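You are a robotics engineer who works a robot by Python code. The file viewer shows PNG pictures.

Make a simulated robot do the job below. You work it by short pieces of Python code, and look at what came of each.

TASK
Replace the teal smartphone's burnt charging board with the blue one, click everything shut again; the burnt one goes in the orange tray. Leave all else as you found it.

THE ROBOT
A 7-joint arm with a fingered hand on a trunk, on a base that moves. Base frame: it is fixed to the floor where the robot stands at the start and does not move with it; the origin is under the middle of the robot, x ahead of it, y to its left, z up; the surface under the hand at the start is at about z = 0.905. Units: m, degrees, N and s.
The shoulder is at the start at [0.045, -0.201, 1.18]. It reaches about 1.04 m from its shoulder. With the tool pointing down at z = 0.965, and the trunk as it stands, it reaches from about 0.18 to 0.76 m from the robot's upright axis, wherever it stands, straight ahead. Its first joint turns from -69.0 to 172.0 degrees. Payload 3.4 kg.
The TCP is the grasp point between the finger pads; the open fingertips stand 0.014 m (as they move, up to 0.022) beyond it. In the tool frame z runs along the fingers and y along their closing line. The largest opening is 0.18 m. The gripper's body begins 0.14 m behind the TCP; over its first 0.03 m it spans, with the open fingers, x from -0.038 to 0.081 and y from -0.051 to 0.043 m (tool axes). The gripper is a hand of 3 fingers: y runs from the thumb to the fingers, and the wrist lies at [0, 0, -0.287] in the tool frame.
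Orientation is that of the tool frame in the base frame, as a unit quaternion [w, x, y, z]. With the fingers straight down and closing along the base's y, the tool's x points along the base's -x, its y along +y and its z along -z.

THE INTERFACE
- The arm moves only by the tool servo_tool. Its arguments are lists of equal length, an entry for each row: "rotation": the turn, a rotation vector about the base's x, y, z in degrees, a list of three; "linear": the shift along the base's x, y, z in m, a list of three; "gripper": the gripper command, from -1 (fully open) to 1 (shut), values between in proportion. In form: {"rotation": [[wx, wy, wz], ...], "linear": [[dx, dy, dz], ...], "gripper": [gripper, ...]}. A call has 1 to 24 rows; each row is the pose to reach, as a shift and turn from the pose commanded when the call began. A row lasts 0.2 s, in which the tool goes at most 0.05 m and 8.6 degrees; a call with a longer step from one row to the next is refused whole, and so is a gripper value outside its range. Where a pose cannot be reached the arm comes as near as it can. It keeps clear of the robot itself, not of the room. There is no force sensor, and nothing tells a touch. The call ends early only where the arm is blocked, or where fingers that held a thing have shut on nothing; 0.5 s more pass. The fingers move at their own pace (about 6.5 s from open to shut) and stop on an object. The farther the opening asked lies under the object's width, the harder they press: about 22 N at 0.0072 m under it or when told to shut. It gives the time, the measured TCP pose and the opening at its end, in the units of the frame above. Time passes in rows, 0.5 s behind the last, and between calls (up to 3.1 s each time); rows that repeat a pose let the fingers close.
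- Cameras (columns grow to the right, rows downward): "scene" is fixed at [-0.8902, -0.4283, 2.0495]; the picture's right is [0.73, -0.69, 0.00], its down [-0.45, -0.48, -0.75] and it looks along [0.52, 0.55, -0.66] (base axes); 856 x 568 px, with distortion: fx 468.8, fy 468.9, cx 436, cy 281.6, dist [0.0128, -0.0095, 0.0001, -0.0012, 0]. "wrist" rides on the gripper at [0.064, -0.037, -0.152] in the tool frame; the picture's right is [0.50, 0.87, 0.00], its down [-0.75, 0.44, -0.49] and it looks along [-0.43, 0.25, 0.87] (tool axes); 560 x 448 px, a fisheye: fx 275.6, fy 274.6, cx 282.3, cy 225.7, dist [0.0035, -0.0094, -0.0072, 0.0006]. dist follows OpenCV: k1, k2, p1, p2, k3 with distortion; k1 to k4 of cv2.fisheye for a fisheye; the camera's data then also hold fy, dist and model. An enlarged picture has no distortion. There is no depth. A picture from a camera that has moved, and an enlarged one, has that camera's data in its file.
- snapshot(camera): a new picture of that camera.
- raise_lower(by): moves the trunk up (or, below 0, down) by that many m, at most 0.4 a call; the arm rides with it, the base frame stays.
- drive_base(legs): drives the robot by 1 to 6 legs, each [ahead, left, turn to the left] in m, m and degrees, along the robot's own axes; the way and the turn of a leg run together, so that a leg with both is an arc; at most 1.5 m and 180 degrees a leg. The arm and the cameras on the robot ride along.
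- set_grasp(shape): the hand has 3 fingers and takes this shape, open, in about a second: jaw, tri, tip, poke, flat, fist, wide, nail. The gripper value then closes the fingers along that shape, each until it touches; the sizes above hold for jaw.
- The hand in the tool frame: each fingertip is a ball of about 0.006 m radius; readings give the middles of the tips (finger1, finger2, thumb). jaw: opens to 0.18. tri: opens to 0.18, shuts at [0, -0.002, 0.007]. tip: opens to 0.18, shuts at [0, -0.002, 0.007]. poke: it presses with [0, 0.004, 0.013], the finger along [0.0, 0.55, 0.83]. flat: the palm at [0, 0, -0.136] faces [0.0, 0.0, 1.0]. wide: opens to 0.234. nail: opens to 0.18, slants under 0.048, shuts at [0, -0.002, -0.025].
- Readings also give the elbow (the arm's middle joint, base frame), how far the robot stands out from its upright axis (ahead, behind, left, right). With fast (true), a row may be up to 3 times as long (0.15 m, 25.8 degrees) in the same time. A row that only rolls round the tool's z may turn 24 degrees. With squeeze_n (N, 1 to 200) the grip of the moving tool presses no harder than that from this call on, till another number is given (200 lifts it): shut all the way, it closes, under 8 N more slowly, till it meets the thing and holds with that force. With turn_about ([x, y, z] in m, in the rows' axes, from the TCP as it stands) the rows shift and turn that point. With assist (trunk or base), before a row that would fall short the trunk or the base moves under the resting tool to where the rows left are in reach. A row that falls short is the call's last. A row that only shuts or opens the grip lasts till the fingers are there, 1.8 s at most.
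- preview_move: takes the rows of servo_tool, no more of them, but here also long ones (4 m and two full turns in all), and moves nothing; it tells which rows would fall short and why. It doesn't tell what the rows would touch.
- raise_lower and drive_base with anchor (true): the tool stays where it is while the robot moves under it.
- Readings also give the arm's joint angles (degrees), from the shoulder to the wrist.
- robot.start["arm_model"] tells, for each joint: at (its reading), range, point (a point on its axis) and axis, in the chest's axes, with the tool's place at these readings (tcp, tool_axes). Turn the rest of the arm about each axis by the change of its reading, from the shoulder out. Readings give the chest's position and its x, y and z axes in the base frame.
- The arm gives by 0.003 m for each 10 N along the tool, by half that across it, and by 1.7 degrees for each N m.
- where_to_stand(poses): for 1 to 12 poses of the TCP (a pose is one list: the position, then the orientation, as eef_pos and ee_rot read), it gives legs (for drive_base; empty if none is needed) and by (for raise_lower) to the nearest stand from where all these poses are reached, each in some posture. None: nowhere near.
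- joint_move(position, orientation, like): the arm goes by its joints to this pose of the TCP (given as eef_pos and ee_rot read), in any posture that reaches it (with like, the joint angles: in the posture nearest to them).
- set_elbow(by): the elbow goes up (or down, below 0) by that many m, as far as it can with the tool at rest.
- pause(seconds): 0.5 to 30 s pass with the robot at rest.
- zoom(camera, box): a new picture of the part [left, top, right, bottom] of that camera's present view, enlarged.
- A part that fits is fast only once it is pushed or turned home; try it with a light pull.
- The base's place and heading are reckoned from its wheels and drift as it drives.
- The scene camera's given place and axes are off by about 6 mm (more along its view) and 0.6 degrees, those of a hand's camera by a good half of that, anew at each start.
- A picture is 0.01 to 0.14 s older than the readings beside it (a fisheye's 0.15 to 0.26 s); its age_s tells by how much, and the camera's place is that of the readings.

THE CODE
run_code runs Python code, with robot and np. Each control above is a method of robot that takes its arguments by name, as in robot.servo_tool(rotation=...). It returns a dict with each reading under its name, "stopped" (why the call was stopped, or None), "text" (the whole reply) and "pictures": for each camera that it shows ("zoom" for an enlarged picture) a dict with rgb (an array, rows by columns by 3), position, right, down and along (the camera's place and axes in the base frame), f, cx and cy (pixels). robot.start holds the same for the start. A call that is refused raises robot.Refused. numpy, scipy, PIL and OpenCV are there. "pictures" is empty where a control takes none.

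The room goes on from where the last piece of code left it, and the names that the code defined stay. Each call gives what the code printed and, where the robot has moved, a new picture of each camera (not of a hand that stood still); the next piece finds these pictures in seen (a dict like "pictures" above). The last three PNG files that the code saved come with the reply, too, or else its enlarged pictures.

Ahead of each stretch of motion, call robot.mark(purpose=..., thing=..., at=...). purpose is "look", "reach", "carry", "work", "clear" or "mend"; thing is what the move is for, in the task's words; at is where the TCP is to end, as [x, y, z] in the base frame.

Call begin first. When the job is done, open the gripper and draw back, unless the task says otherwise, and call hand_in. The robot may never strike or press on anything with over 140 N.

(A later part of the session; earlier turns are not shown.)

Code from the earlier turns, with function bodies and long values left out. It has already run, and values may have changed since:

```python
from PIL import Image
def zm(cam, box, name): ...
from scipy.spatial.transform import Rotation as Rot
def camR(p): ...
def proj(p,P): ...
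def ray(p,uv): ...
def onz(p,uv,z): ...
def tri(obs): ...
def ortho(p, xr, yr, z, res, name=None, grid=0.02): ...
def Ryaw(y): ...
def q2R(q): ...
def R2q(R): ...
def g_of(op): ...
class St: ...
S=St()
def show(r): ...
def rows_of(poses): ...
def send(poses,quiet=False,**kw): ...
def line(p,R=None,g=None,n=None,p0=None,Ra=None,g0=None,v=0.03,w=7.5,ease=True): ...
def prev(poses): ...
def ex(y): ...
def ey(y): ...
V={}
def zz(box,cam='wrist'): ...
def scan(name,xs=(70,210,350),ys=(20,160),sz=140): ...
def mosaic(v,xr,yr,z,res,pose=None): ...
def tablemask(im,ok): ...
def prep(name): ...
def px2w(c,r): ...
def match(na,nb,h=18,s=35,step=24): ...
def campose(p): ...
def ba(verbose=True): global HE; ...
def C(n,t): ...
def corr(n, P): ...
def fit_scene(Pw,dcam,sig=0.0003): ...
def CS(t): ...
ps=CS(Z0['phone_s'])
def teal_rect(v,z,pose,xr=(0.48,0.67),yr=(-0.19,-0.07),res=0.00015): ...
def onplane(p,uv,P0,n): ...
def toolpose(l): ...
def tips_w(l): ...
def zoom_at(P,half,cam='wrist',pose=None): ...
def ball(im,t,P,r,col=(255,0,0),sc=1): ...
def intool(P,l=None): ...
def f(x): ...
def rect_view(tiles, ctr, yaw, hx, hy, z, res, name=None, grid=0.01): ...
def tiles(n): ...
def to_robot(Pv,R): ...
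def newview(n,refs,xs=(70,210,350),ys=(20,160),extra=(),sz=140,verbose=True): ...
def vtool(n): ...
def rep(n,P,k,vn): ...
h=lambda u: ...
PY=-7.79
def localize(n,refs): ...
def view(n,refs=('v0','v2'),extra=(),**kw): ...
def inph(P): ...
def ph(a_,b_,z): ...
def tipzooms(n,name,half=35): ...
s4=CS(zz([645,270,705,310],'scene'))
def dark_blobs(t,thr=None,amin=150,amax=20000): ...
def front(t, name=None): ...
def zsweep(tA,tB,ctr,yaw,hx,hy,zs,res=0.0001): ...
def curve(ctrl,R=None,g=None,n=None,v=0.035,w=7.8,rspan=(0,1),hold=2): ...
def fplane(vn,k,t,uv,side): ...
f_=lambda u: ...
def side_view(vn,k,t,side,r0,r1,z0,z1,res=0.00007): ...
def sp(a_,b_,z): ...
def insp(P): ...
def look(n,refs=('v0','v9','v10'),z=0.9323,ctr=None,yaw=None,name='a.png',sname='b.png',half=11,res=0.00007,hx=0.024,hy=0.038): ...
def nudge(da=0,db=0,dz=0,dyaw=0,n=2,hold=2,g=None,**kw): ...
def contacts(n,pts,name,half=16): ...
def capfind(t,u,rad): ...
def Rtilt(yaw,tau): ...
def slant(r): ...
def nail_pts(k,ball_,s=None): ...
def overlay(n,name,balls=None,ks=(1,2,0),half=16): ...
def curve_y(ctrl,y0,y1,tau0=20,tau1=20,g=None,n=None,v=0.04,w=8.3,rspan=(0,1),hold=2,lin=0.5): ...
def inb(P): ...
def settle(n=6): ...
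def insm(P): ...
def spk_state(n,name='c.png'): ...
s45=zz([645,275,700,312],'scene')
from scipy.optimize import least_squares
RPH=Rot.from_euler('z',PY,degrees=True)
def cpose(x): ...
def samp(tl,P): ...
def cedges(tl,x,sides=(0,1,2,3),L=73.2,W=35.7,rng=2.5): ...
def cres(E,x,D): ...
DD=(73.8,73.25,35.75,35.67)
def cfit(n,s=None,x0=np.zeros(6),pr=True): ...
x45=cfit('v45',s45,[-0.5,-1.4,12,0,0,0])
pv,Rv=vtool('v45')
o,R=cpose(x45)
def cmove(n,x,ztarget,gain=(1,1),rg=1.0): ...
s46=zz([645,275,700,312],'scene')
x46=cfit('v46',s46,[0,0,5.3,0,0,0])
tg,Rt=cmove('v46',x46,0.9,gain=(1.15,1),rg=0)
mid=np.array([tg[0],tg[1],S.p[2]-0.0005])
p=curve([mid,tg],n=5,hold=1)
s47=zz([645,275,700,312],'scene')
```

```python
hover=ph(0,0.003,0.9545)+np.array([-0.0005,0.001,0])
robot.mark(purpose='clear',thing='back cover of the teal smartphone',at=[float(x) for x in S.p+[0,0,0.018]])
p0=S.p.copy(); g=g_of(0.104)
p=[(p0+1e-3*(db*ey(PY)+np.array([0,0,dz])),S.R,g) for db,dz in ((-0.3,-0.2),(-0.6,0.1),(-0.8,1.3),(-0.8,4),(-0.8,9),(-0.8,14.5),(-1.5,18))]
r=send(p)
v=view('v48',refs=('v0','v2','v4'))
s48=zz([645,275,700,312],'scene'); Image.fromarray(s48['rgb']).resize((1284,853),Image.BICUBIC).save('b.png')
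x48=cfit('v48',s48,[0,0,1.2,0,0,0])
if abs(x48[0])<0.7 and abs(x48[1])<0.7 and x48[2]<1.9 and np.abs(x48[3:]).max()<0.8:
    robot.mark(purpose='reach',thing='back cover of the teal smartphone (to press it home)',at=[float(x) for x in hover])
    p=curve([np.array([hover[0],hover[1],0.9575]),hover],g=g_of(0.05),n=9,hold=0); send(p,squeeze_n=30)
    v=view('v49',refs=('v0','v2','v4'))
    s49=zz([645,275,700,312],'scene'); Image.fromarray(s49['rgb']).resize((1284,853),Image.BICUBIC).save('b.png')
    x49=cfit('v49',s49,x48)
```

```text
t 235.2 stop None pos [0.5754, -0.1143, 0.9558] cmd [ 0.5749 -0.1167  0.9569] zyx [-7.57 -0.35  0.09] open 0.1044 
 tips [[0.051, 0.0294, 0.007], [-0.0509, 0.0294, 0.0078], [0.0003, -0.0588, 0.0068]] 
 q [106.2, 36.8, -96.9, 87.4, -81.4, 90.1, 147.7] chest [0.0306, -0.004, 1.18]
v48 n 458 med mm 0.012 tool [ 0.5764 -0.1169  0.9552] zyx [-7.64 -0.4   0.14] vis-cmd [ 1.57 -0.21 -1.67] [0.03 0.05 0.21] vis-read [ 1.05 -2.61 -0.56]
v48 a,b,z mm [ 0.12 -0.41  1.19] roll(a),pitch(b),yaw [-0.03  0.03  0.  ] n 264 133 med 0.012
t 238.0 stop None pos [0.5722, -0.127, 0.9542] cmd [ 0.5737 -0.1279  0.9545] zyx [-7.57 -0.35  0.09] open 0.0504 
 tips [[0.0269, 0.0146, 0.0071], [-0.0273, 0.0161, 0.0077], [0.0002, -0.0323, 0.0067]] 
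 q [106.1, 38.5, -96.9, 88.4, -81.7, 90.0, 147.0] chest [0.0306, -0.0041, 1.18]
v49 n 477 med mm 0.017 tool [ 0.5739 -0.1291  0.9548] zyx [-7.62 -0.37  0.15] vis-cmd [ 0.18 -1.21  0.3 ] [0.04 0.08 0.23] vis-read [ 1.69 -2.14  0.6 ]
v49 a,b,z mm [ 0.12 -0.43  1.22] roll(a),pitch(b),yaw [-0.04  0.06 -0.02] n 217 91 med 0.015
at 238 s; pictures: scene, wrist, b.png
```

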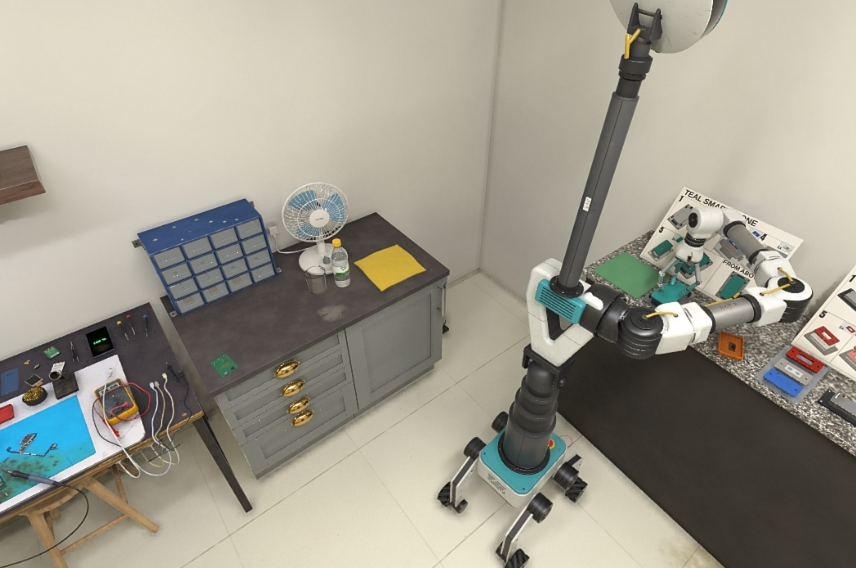

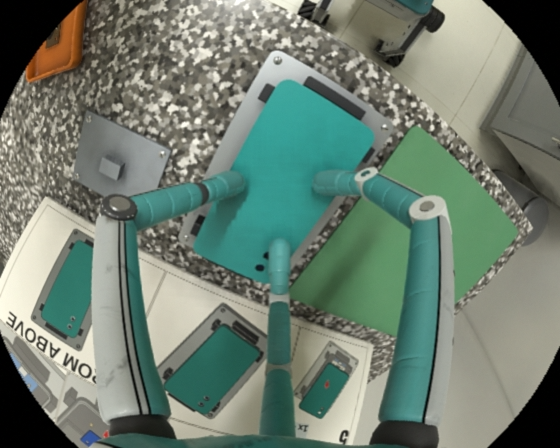

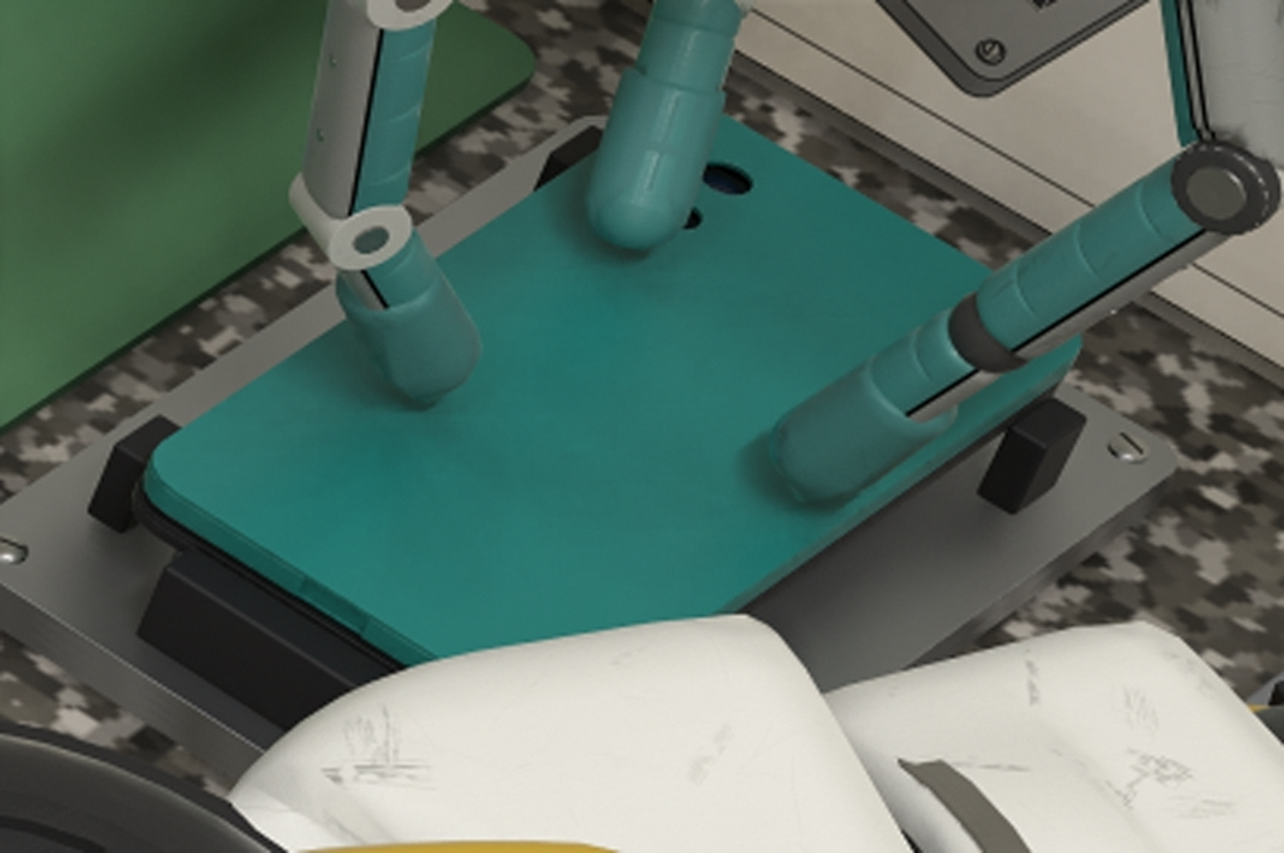

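```python
tg=S.p+0.0004*ey(PY); tg[2]=0.9432
robot.mark(purpose='work',thing='back cover of the teal smartphone (click it shut)',at=[float(x) for x in tg])
p=curve([np.array([S.p[0],S.p[1],0.947]),tg],n=7,hold=1); send(p)
v=view('v50',refs=('v0','v2','v4'))
s50=zz([645,275,700,312],'scene'); Image.fromarray(s50['rgb']).resize((1284,853),Image.BICUBIC).save('b.png')
x50=cfit('v50',s50,[0,0,0.5,0,0,0])
Image.fromarray(np.vstack([front(ps),front(s49),front(s50)])).save('a.png')
```

```text
t 240.0 stop None pos [0.5717, -0.1269, 0.9467] cmd [ 0.5738 -0.1275  0.9432] zyx [-7.57 -0.34 -0.02] open 0.0494 
 tips [[0.0268, 0.0163, 0.0075], [-0.0273, 0.0161, 0.0077], [0.0002, -0.0311, 0.0082]] 
 q [105.4, 38.3, -97.1, 88.0, -82.1, 89.6, 146.9] chest [0.028, -0.0037, 1.1803]
v50 n 453 med mm 0.015 tool [ 0.5748 -0.1286  0.9476] zyx [-7.67 -0.43  0.22] vis-cmd [ 1.   -1.1   4.39] [0.11 0.02 0.18] vis-read [ 3.07 -1.73  0.89]
v50 a,b,z mm [-0.01 -0.05  0.04] roll(a),pitch(b),yaw [-0.01  0.03 -0.05] n 220 92 med 0.015
at 240 s; pictures: scene, wrist, b.png, a.png
```

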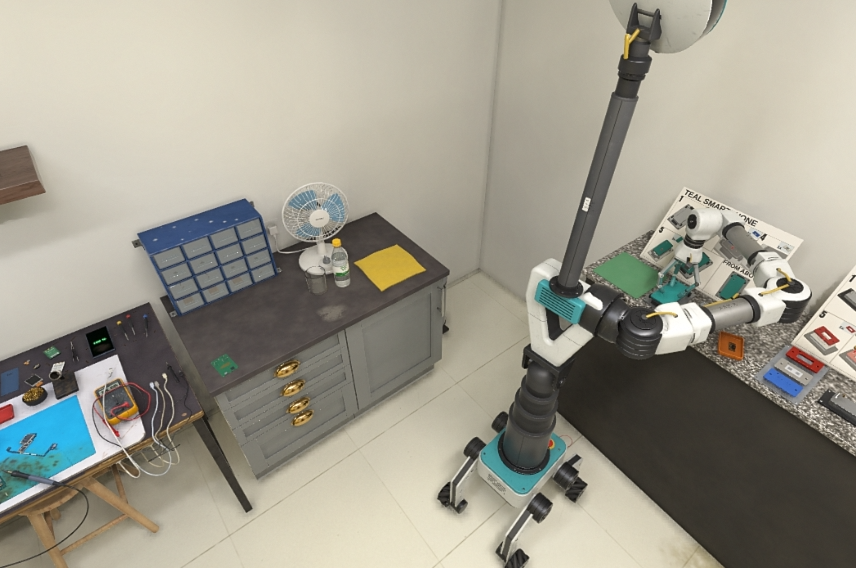

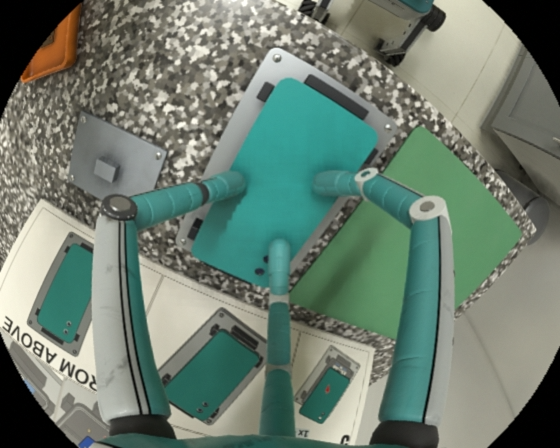

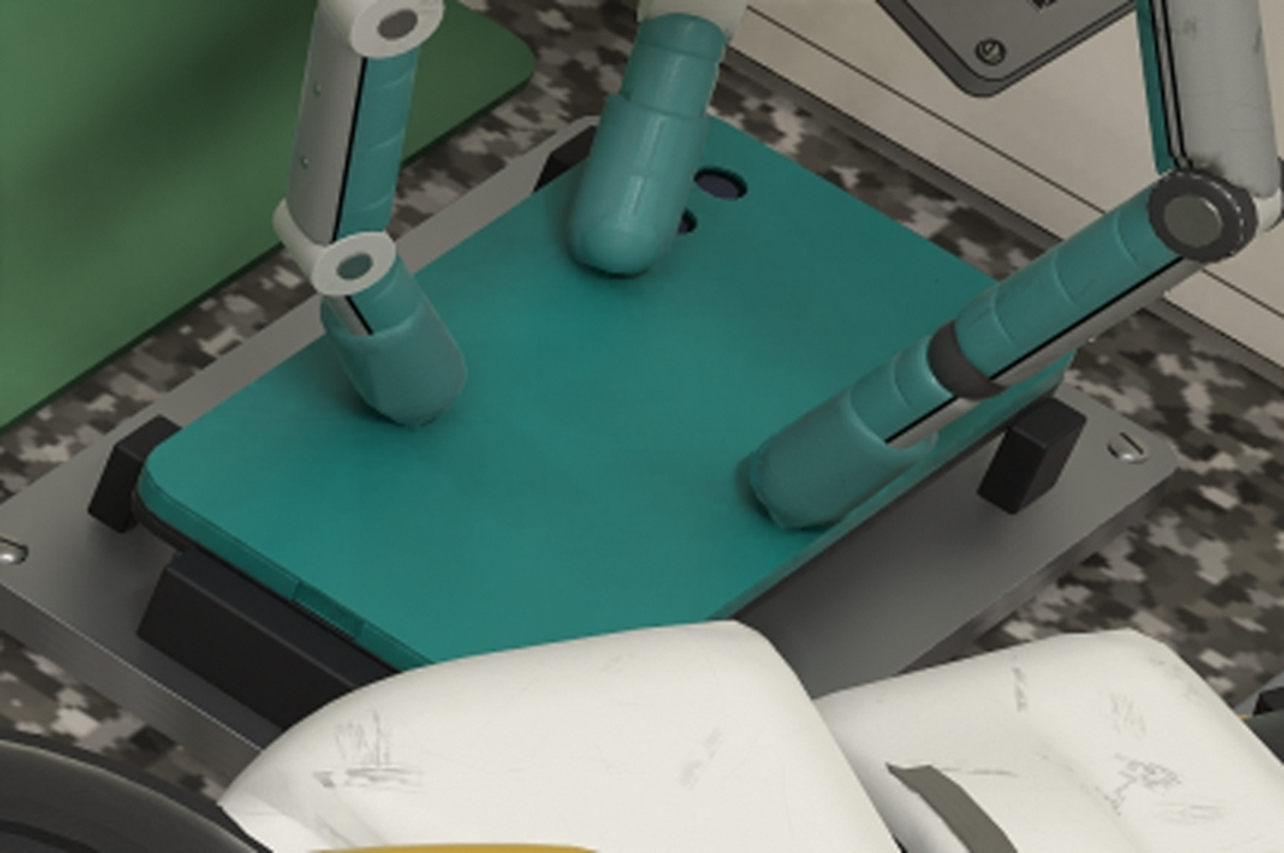

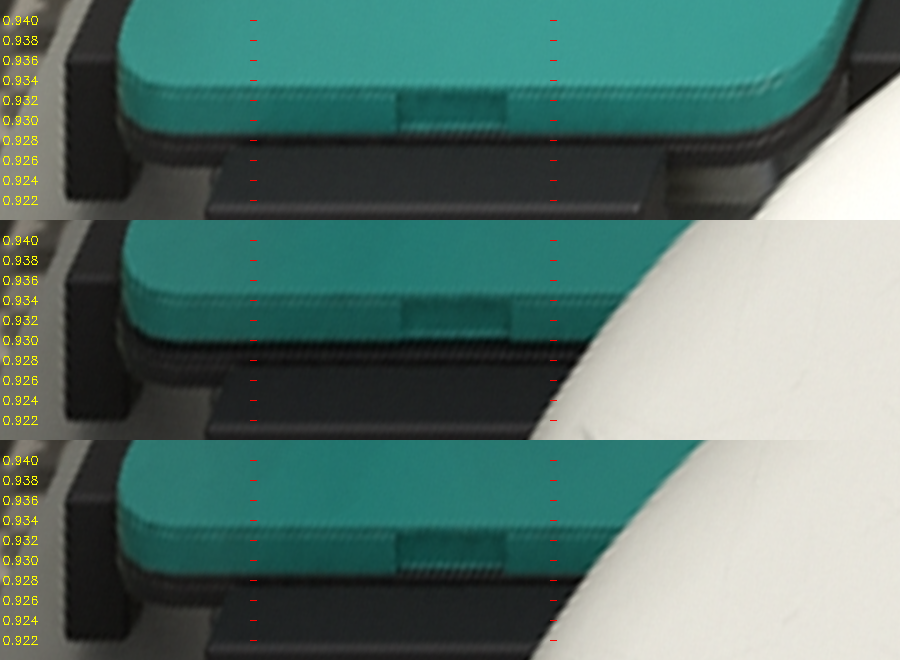

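```python
tg=np.array([0.53,-0.155,1.05])
robot.mark(purpose='clear',thing='teal smartphone',at=[float(x) for x in tg])
p=curve([S.p+[0,0,0.04],S.p+[0,0,0.08],tg],g=-1.0,n=16,hold=0)
p=[(q[0],q[1],S.g if q[0][2]<0.953 else -1.0) for q in p]
r=send(p+[p[-1]]*2)
v=view('v51',refs=('v0','v1','v2'))
s51=zz([645,275,700,312],'scene'); Image.fromarray(s51['rgb']).resize((1284,853),Image.BICUBIC).save('b.png')
x51=cfit('v51',s51,[0,0,0.3,0,0,0]); cfit('v1',ps)
Image.fromarray(np.vstack([front(ps),front(s49),front(s51)])).save('a.png')
t=zz([580,220,856,420],'scene'); Image.fromarray(t['rgb']).resize((1284,930),Image.BICUBIC).save('c.png')
```

```text
t 243.7 stop None pos [0.5294, -0.1541, 1.0501] cmd [ 0.53  -0.155  1.05 ] zyx [-7.57 -0.35  0.09] open 0.1799 
 tips [[0.083, 0.0476, 0.0069], [-0.084, 0.0477, 0.0077], [0.0001, -0.0968, 0.007]] 
 q [113.5, 43.7, -92.4, 93.8, -76.3, 99.2, 148.6] chest [0.0287, -0.0056, 1.1806]
v51 n 558 med mm 0.022 tool [ 0.5316 -0.1555  1.0483] zyx [-7.62 -0.44  0.18] vis-cmd [ 1.62 -0.52 -1.68] [0.06 0.01 0.22] vis-read [ 2.22 -1.42 -1.78]
v51 a,b,z mm [-0.34 -0.27  0.49] roll(a),pitch(b),yaw [0.2  0.12 0.02] n 273 138 med 0.021
v1 a,b,z mm [-0.03 -0.05  0.04] roll(a),pitch(b),yaw [-0.04  0.04 -0.02] n 274 107 med 0.022
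at 244 s; pictures: scene, wrist, b.png, a.png, c.png
```

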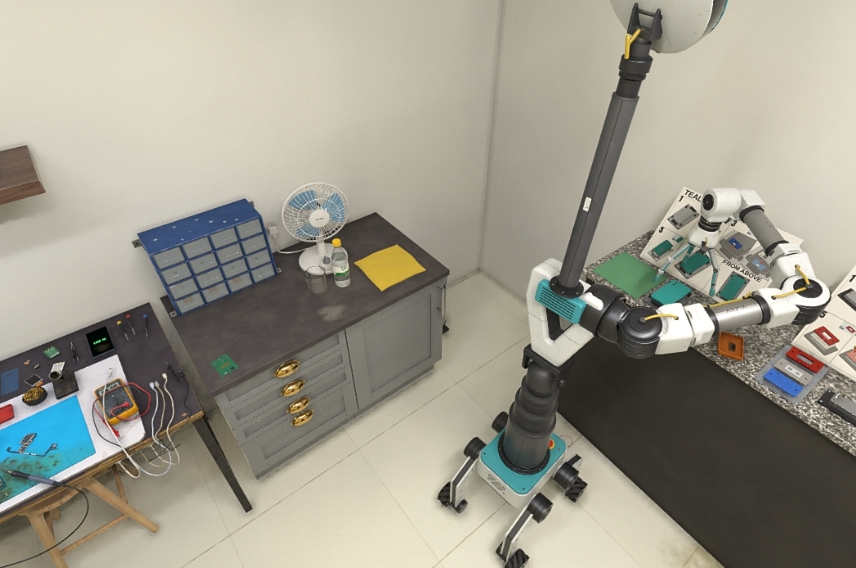

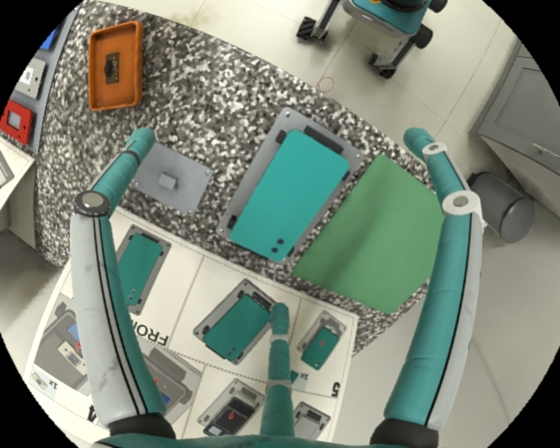

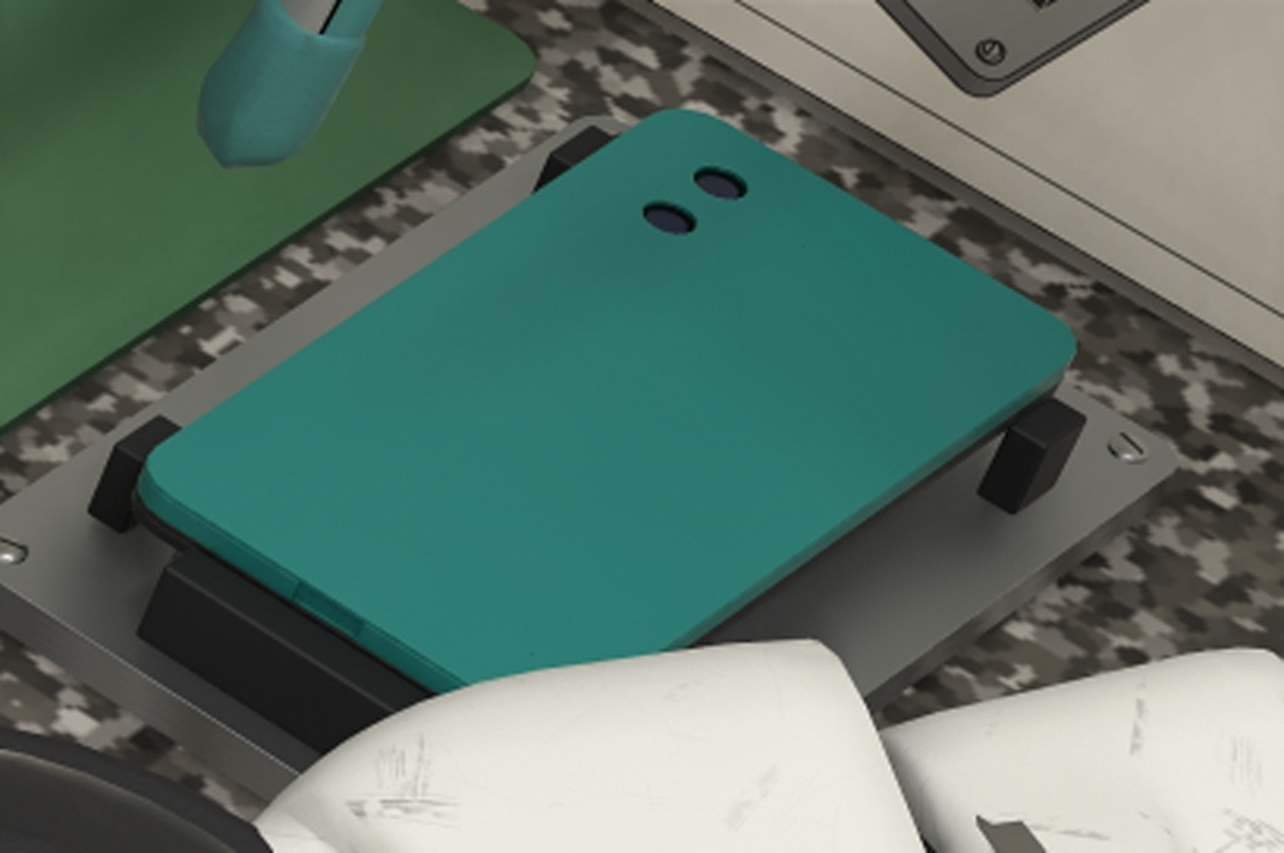

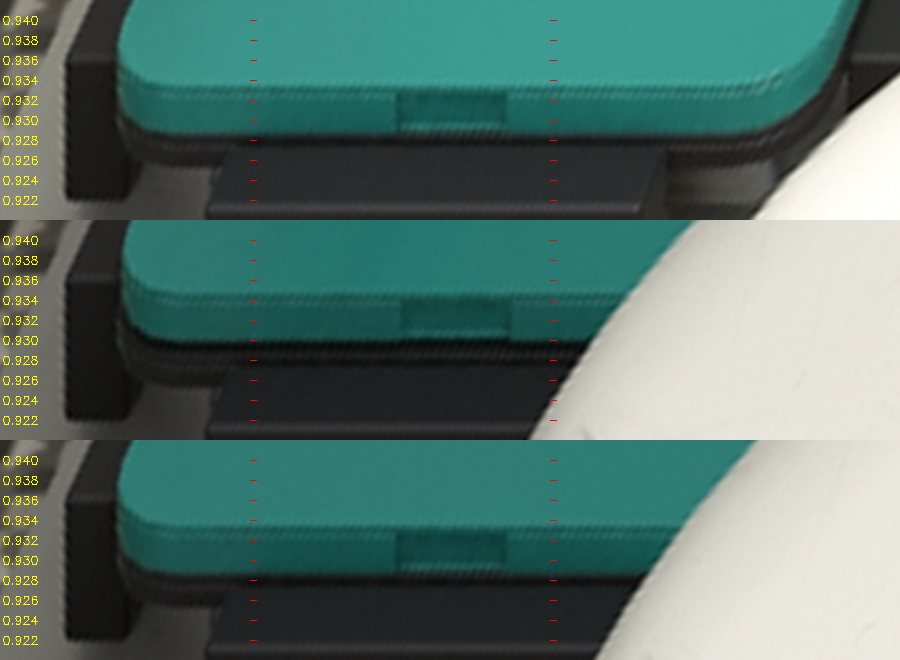

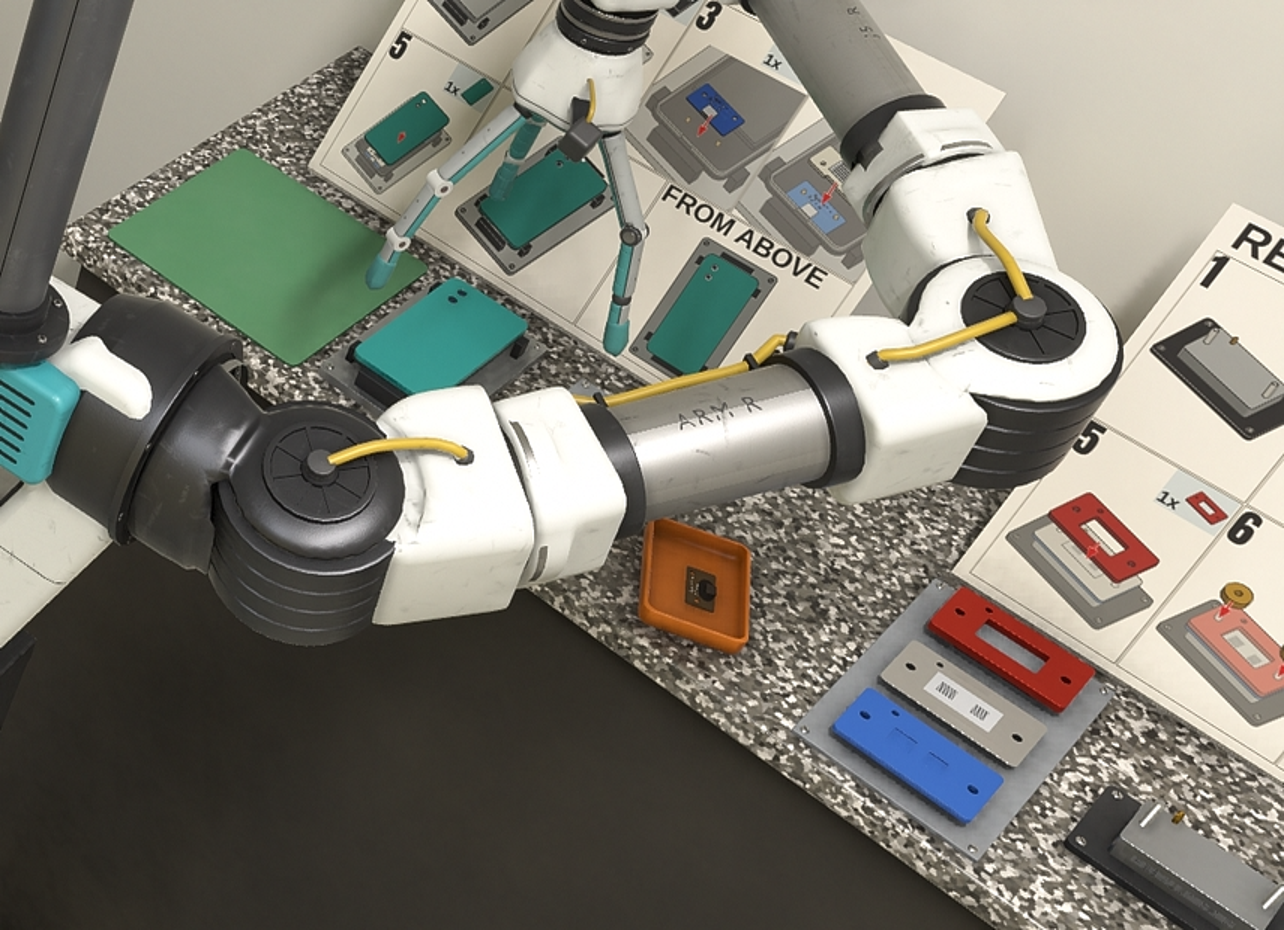

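```python
for nm,t in (('start',ps),('unclicked',s49),('pressed',s50),('now',s51)):
    E=cedges([CS(t)],np.zeros(6),sides=(0,1,2),rng=2.5); r_,k,X=cres(E,np.zeros(6),[0]*4)
    print(nm,[(j,int((k==j).sum()),round(float(np.median(r_[k==j])),2)) for j in range(3) if (k==j).sum()>3])
E=cedges(tiles('v51'),np.zeros(6)); r_,k,X=cres(E,np.zeros(6),[0]*4); print([round(float(np.median(r_[k==j])),2) for j in range(4)], inph(V['v51']['pose']['position']))
now=robot.snapshot(camera='scene')['pictures']['scene']['rgb']; st=robot.start['pictures']['scene']['rgb']
Image.fromarray(np.hstack([st[170:480,560:],now[170:480,560:]])).resize((1776,930),Image.BICUBIC).save('a.png')
```

```text
start [(0, 53, 73.88), (2, 54, 35.75)]
unclicked [(2, 48, 35.9)]
pressed [(0, 46, 73.9), (2, 47, 35.76)]
now [(0, 53, 73.88), (2, 85, 35.75)]
[73.81, 73.55, 35.73, 35.9] [-0.1069 -0.066   1.1997]
at 244 s; pictures: a.png
```

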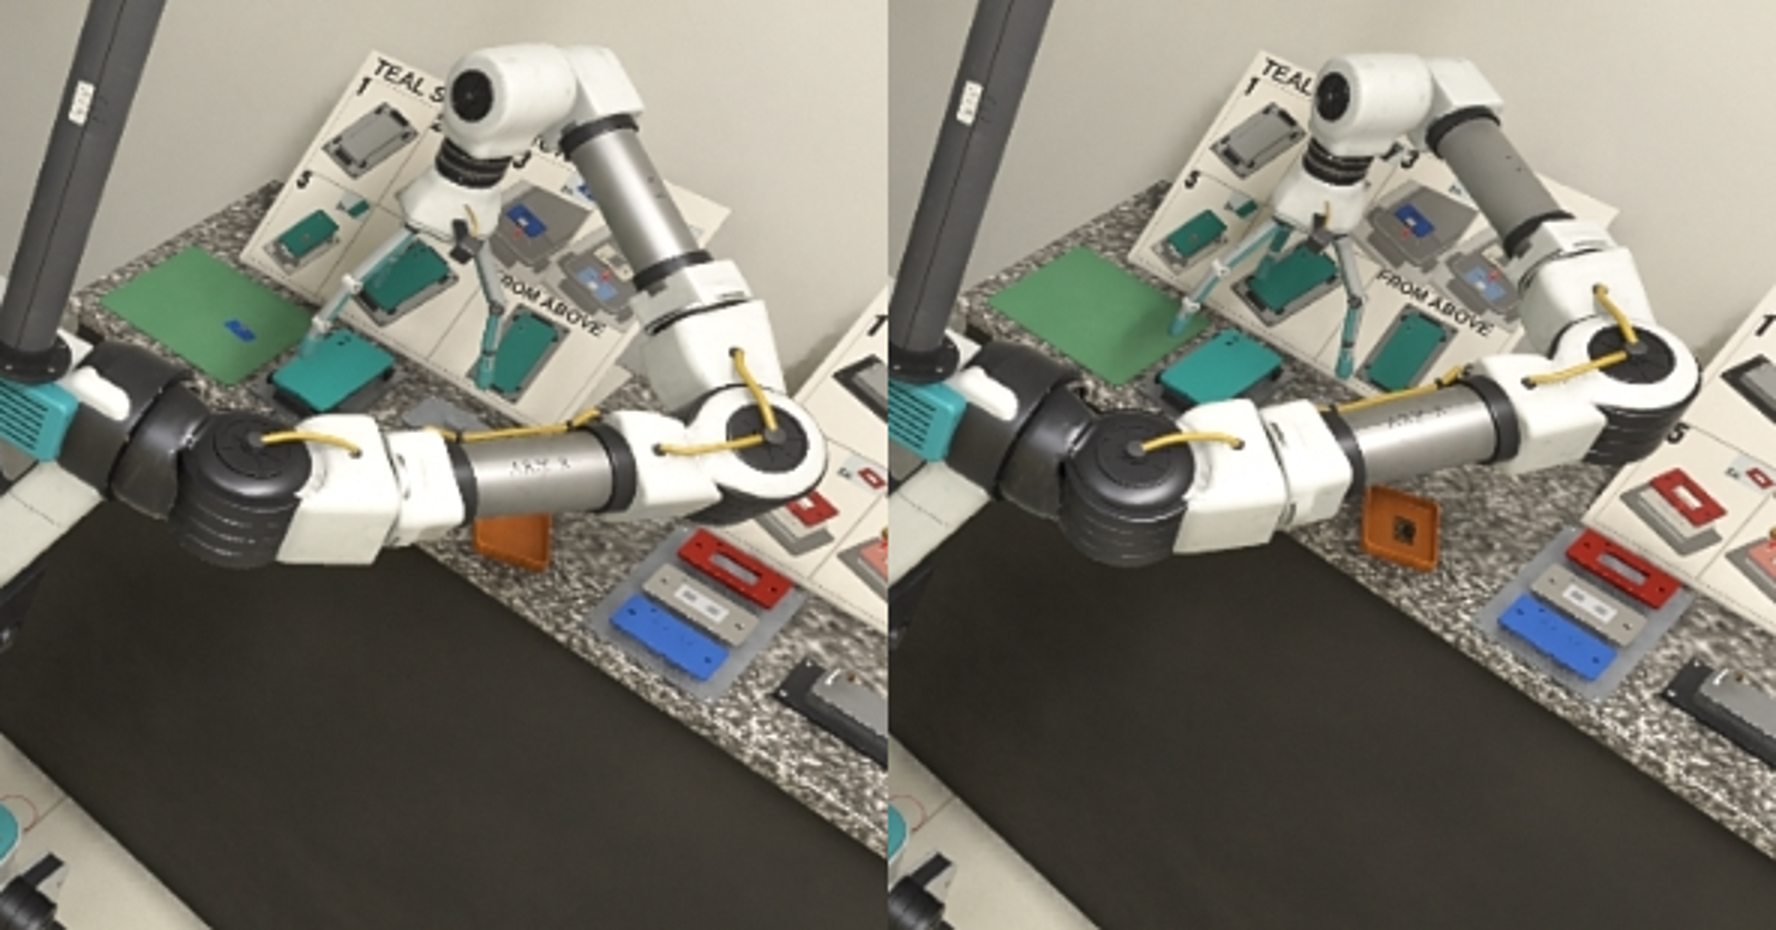

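Request:
hand_in()

```text
Handed in.
```

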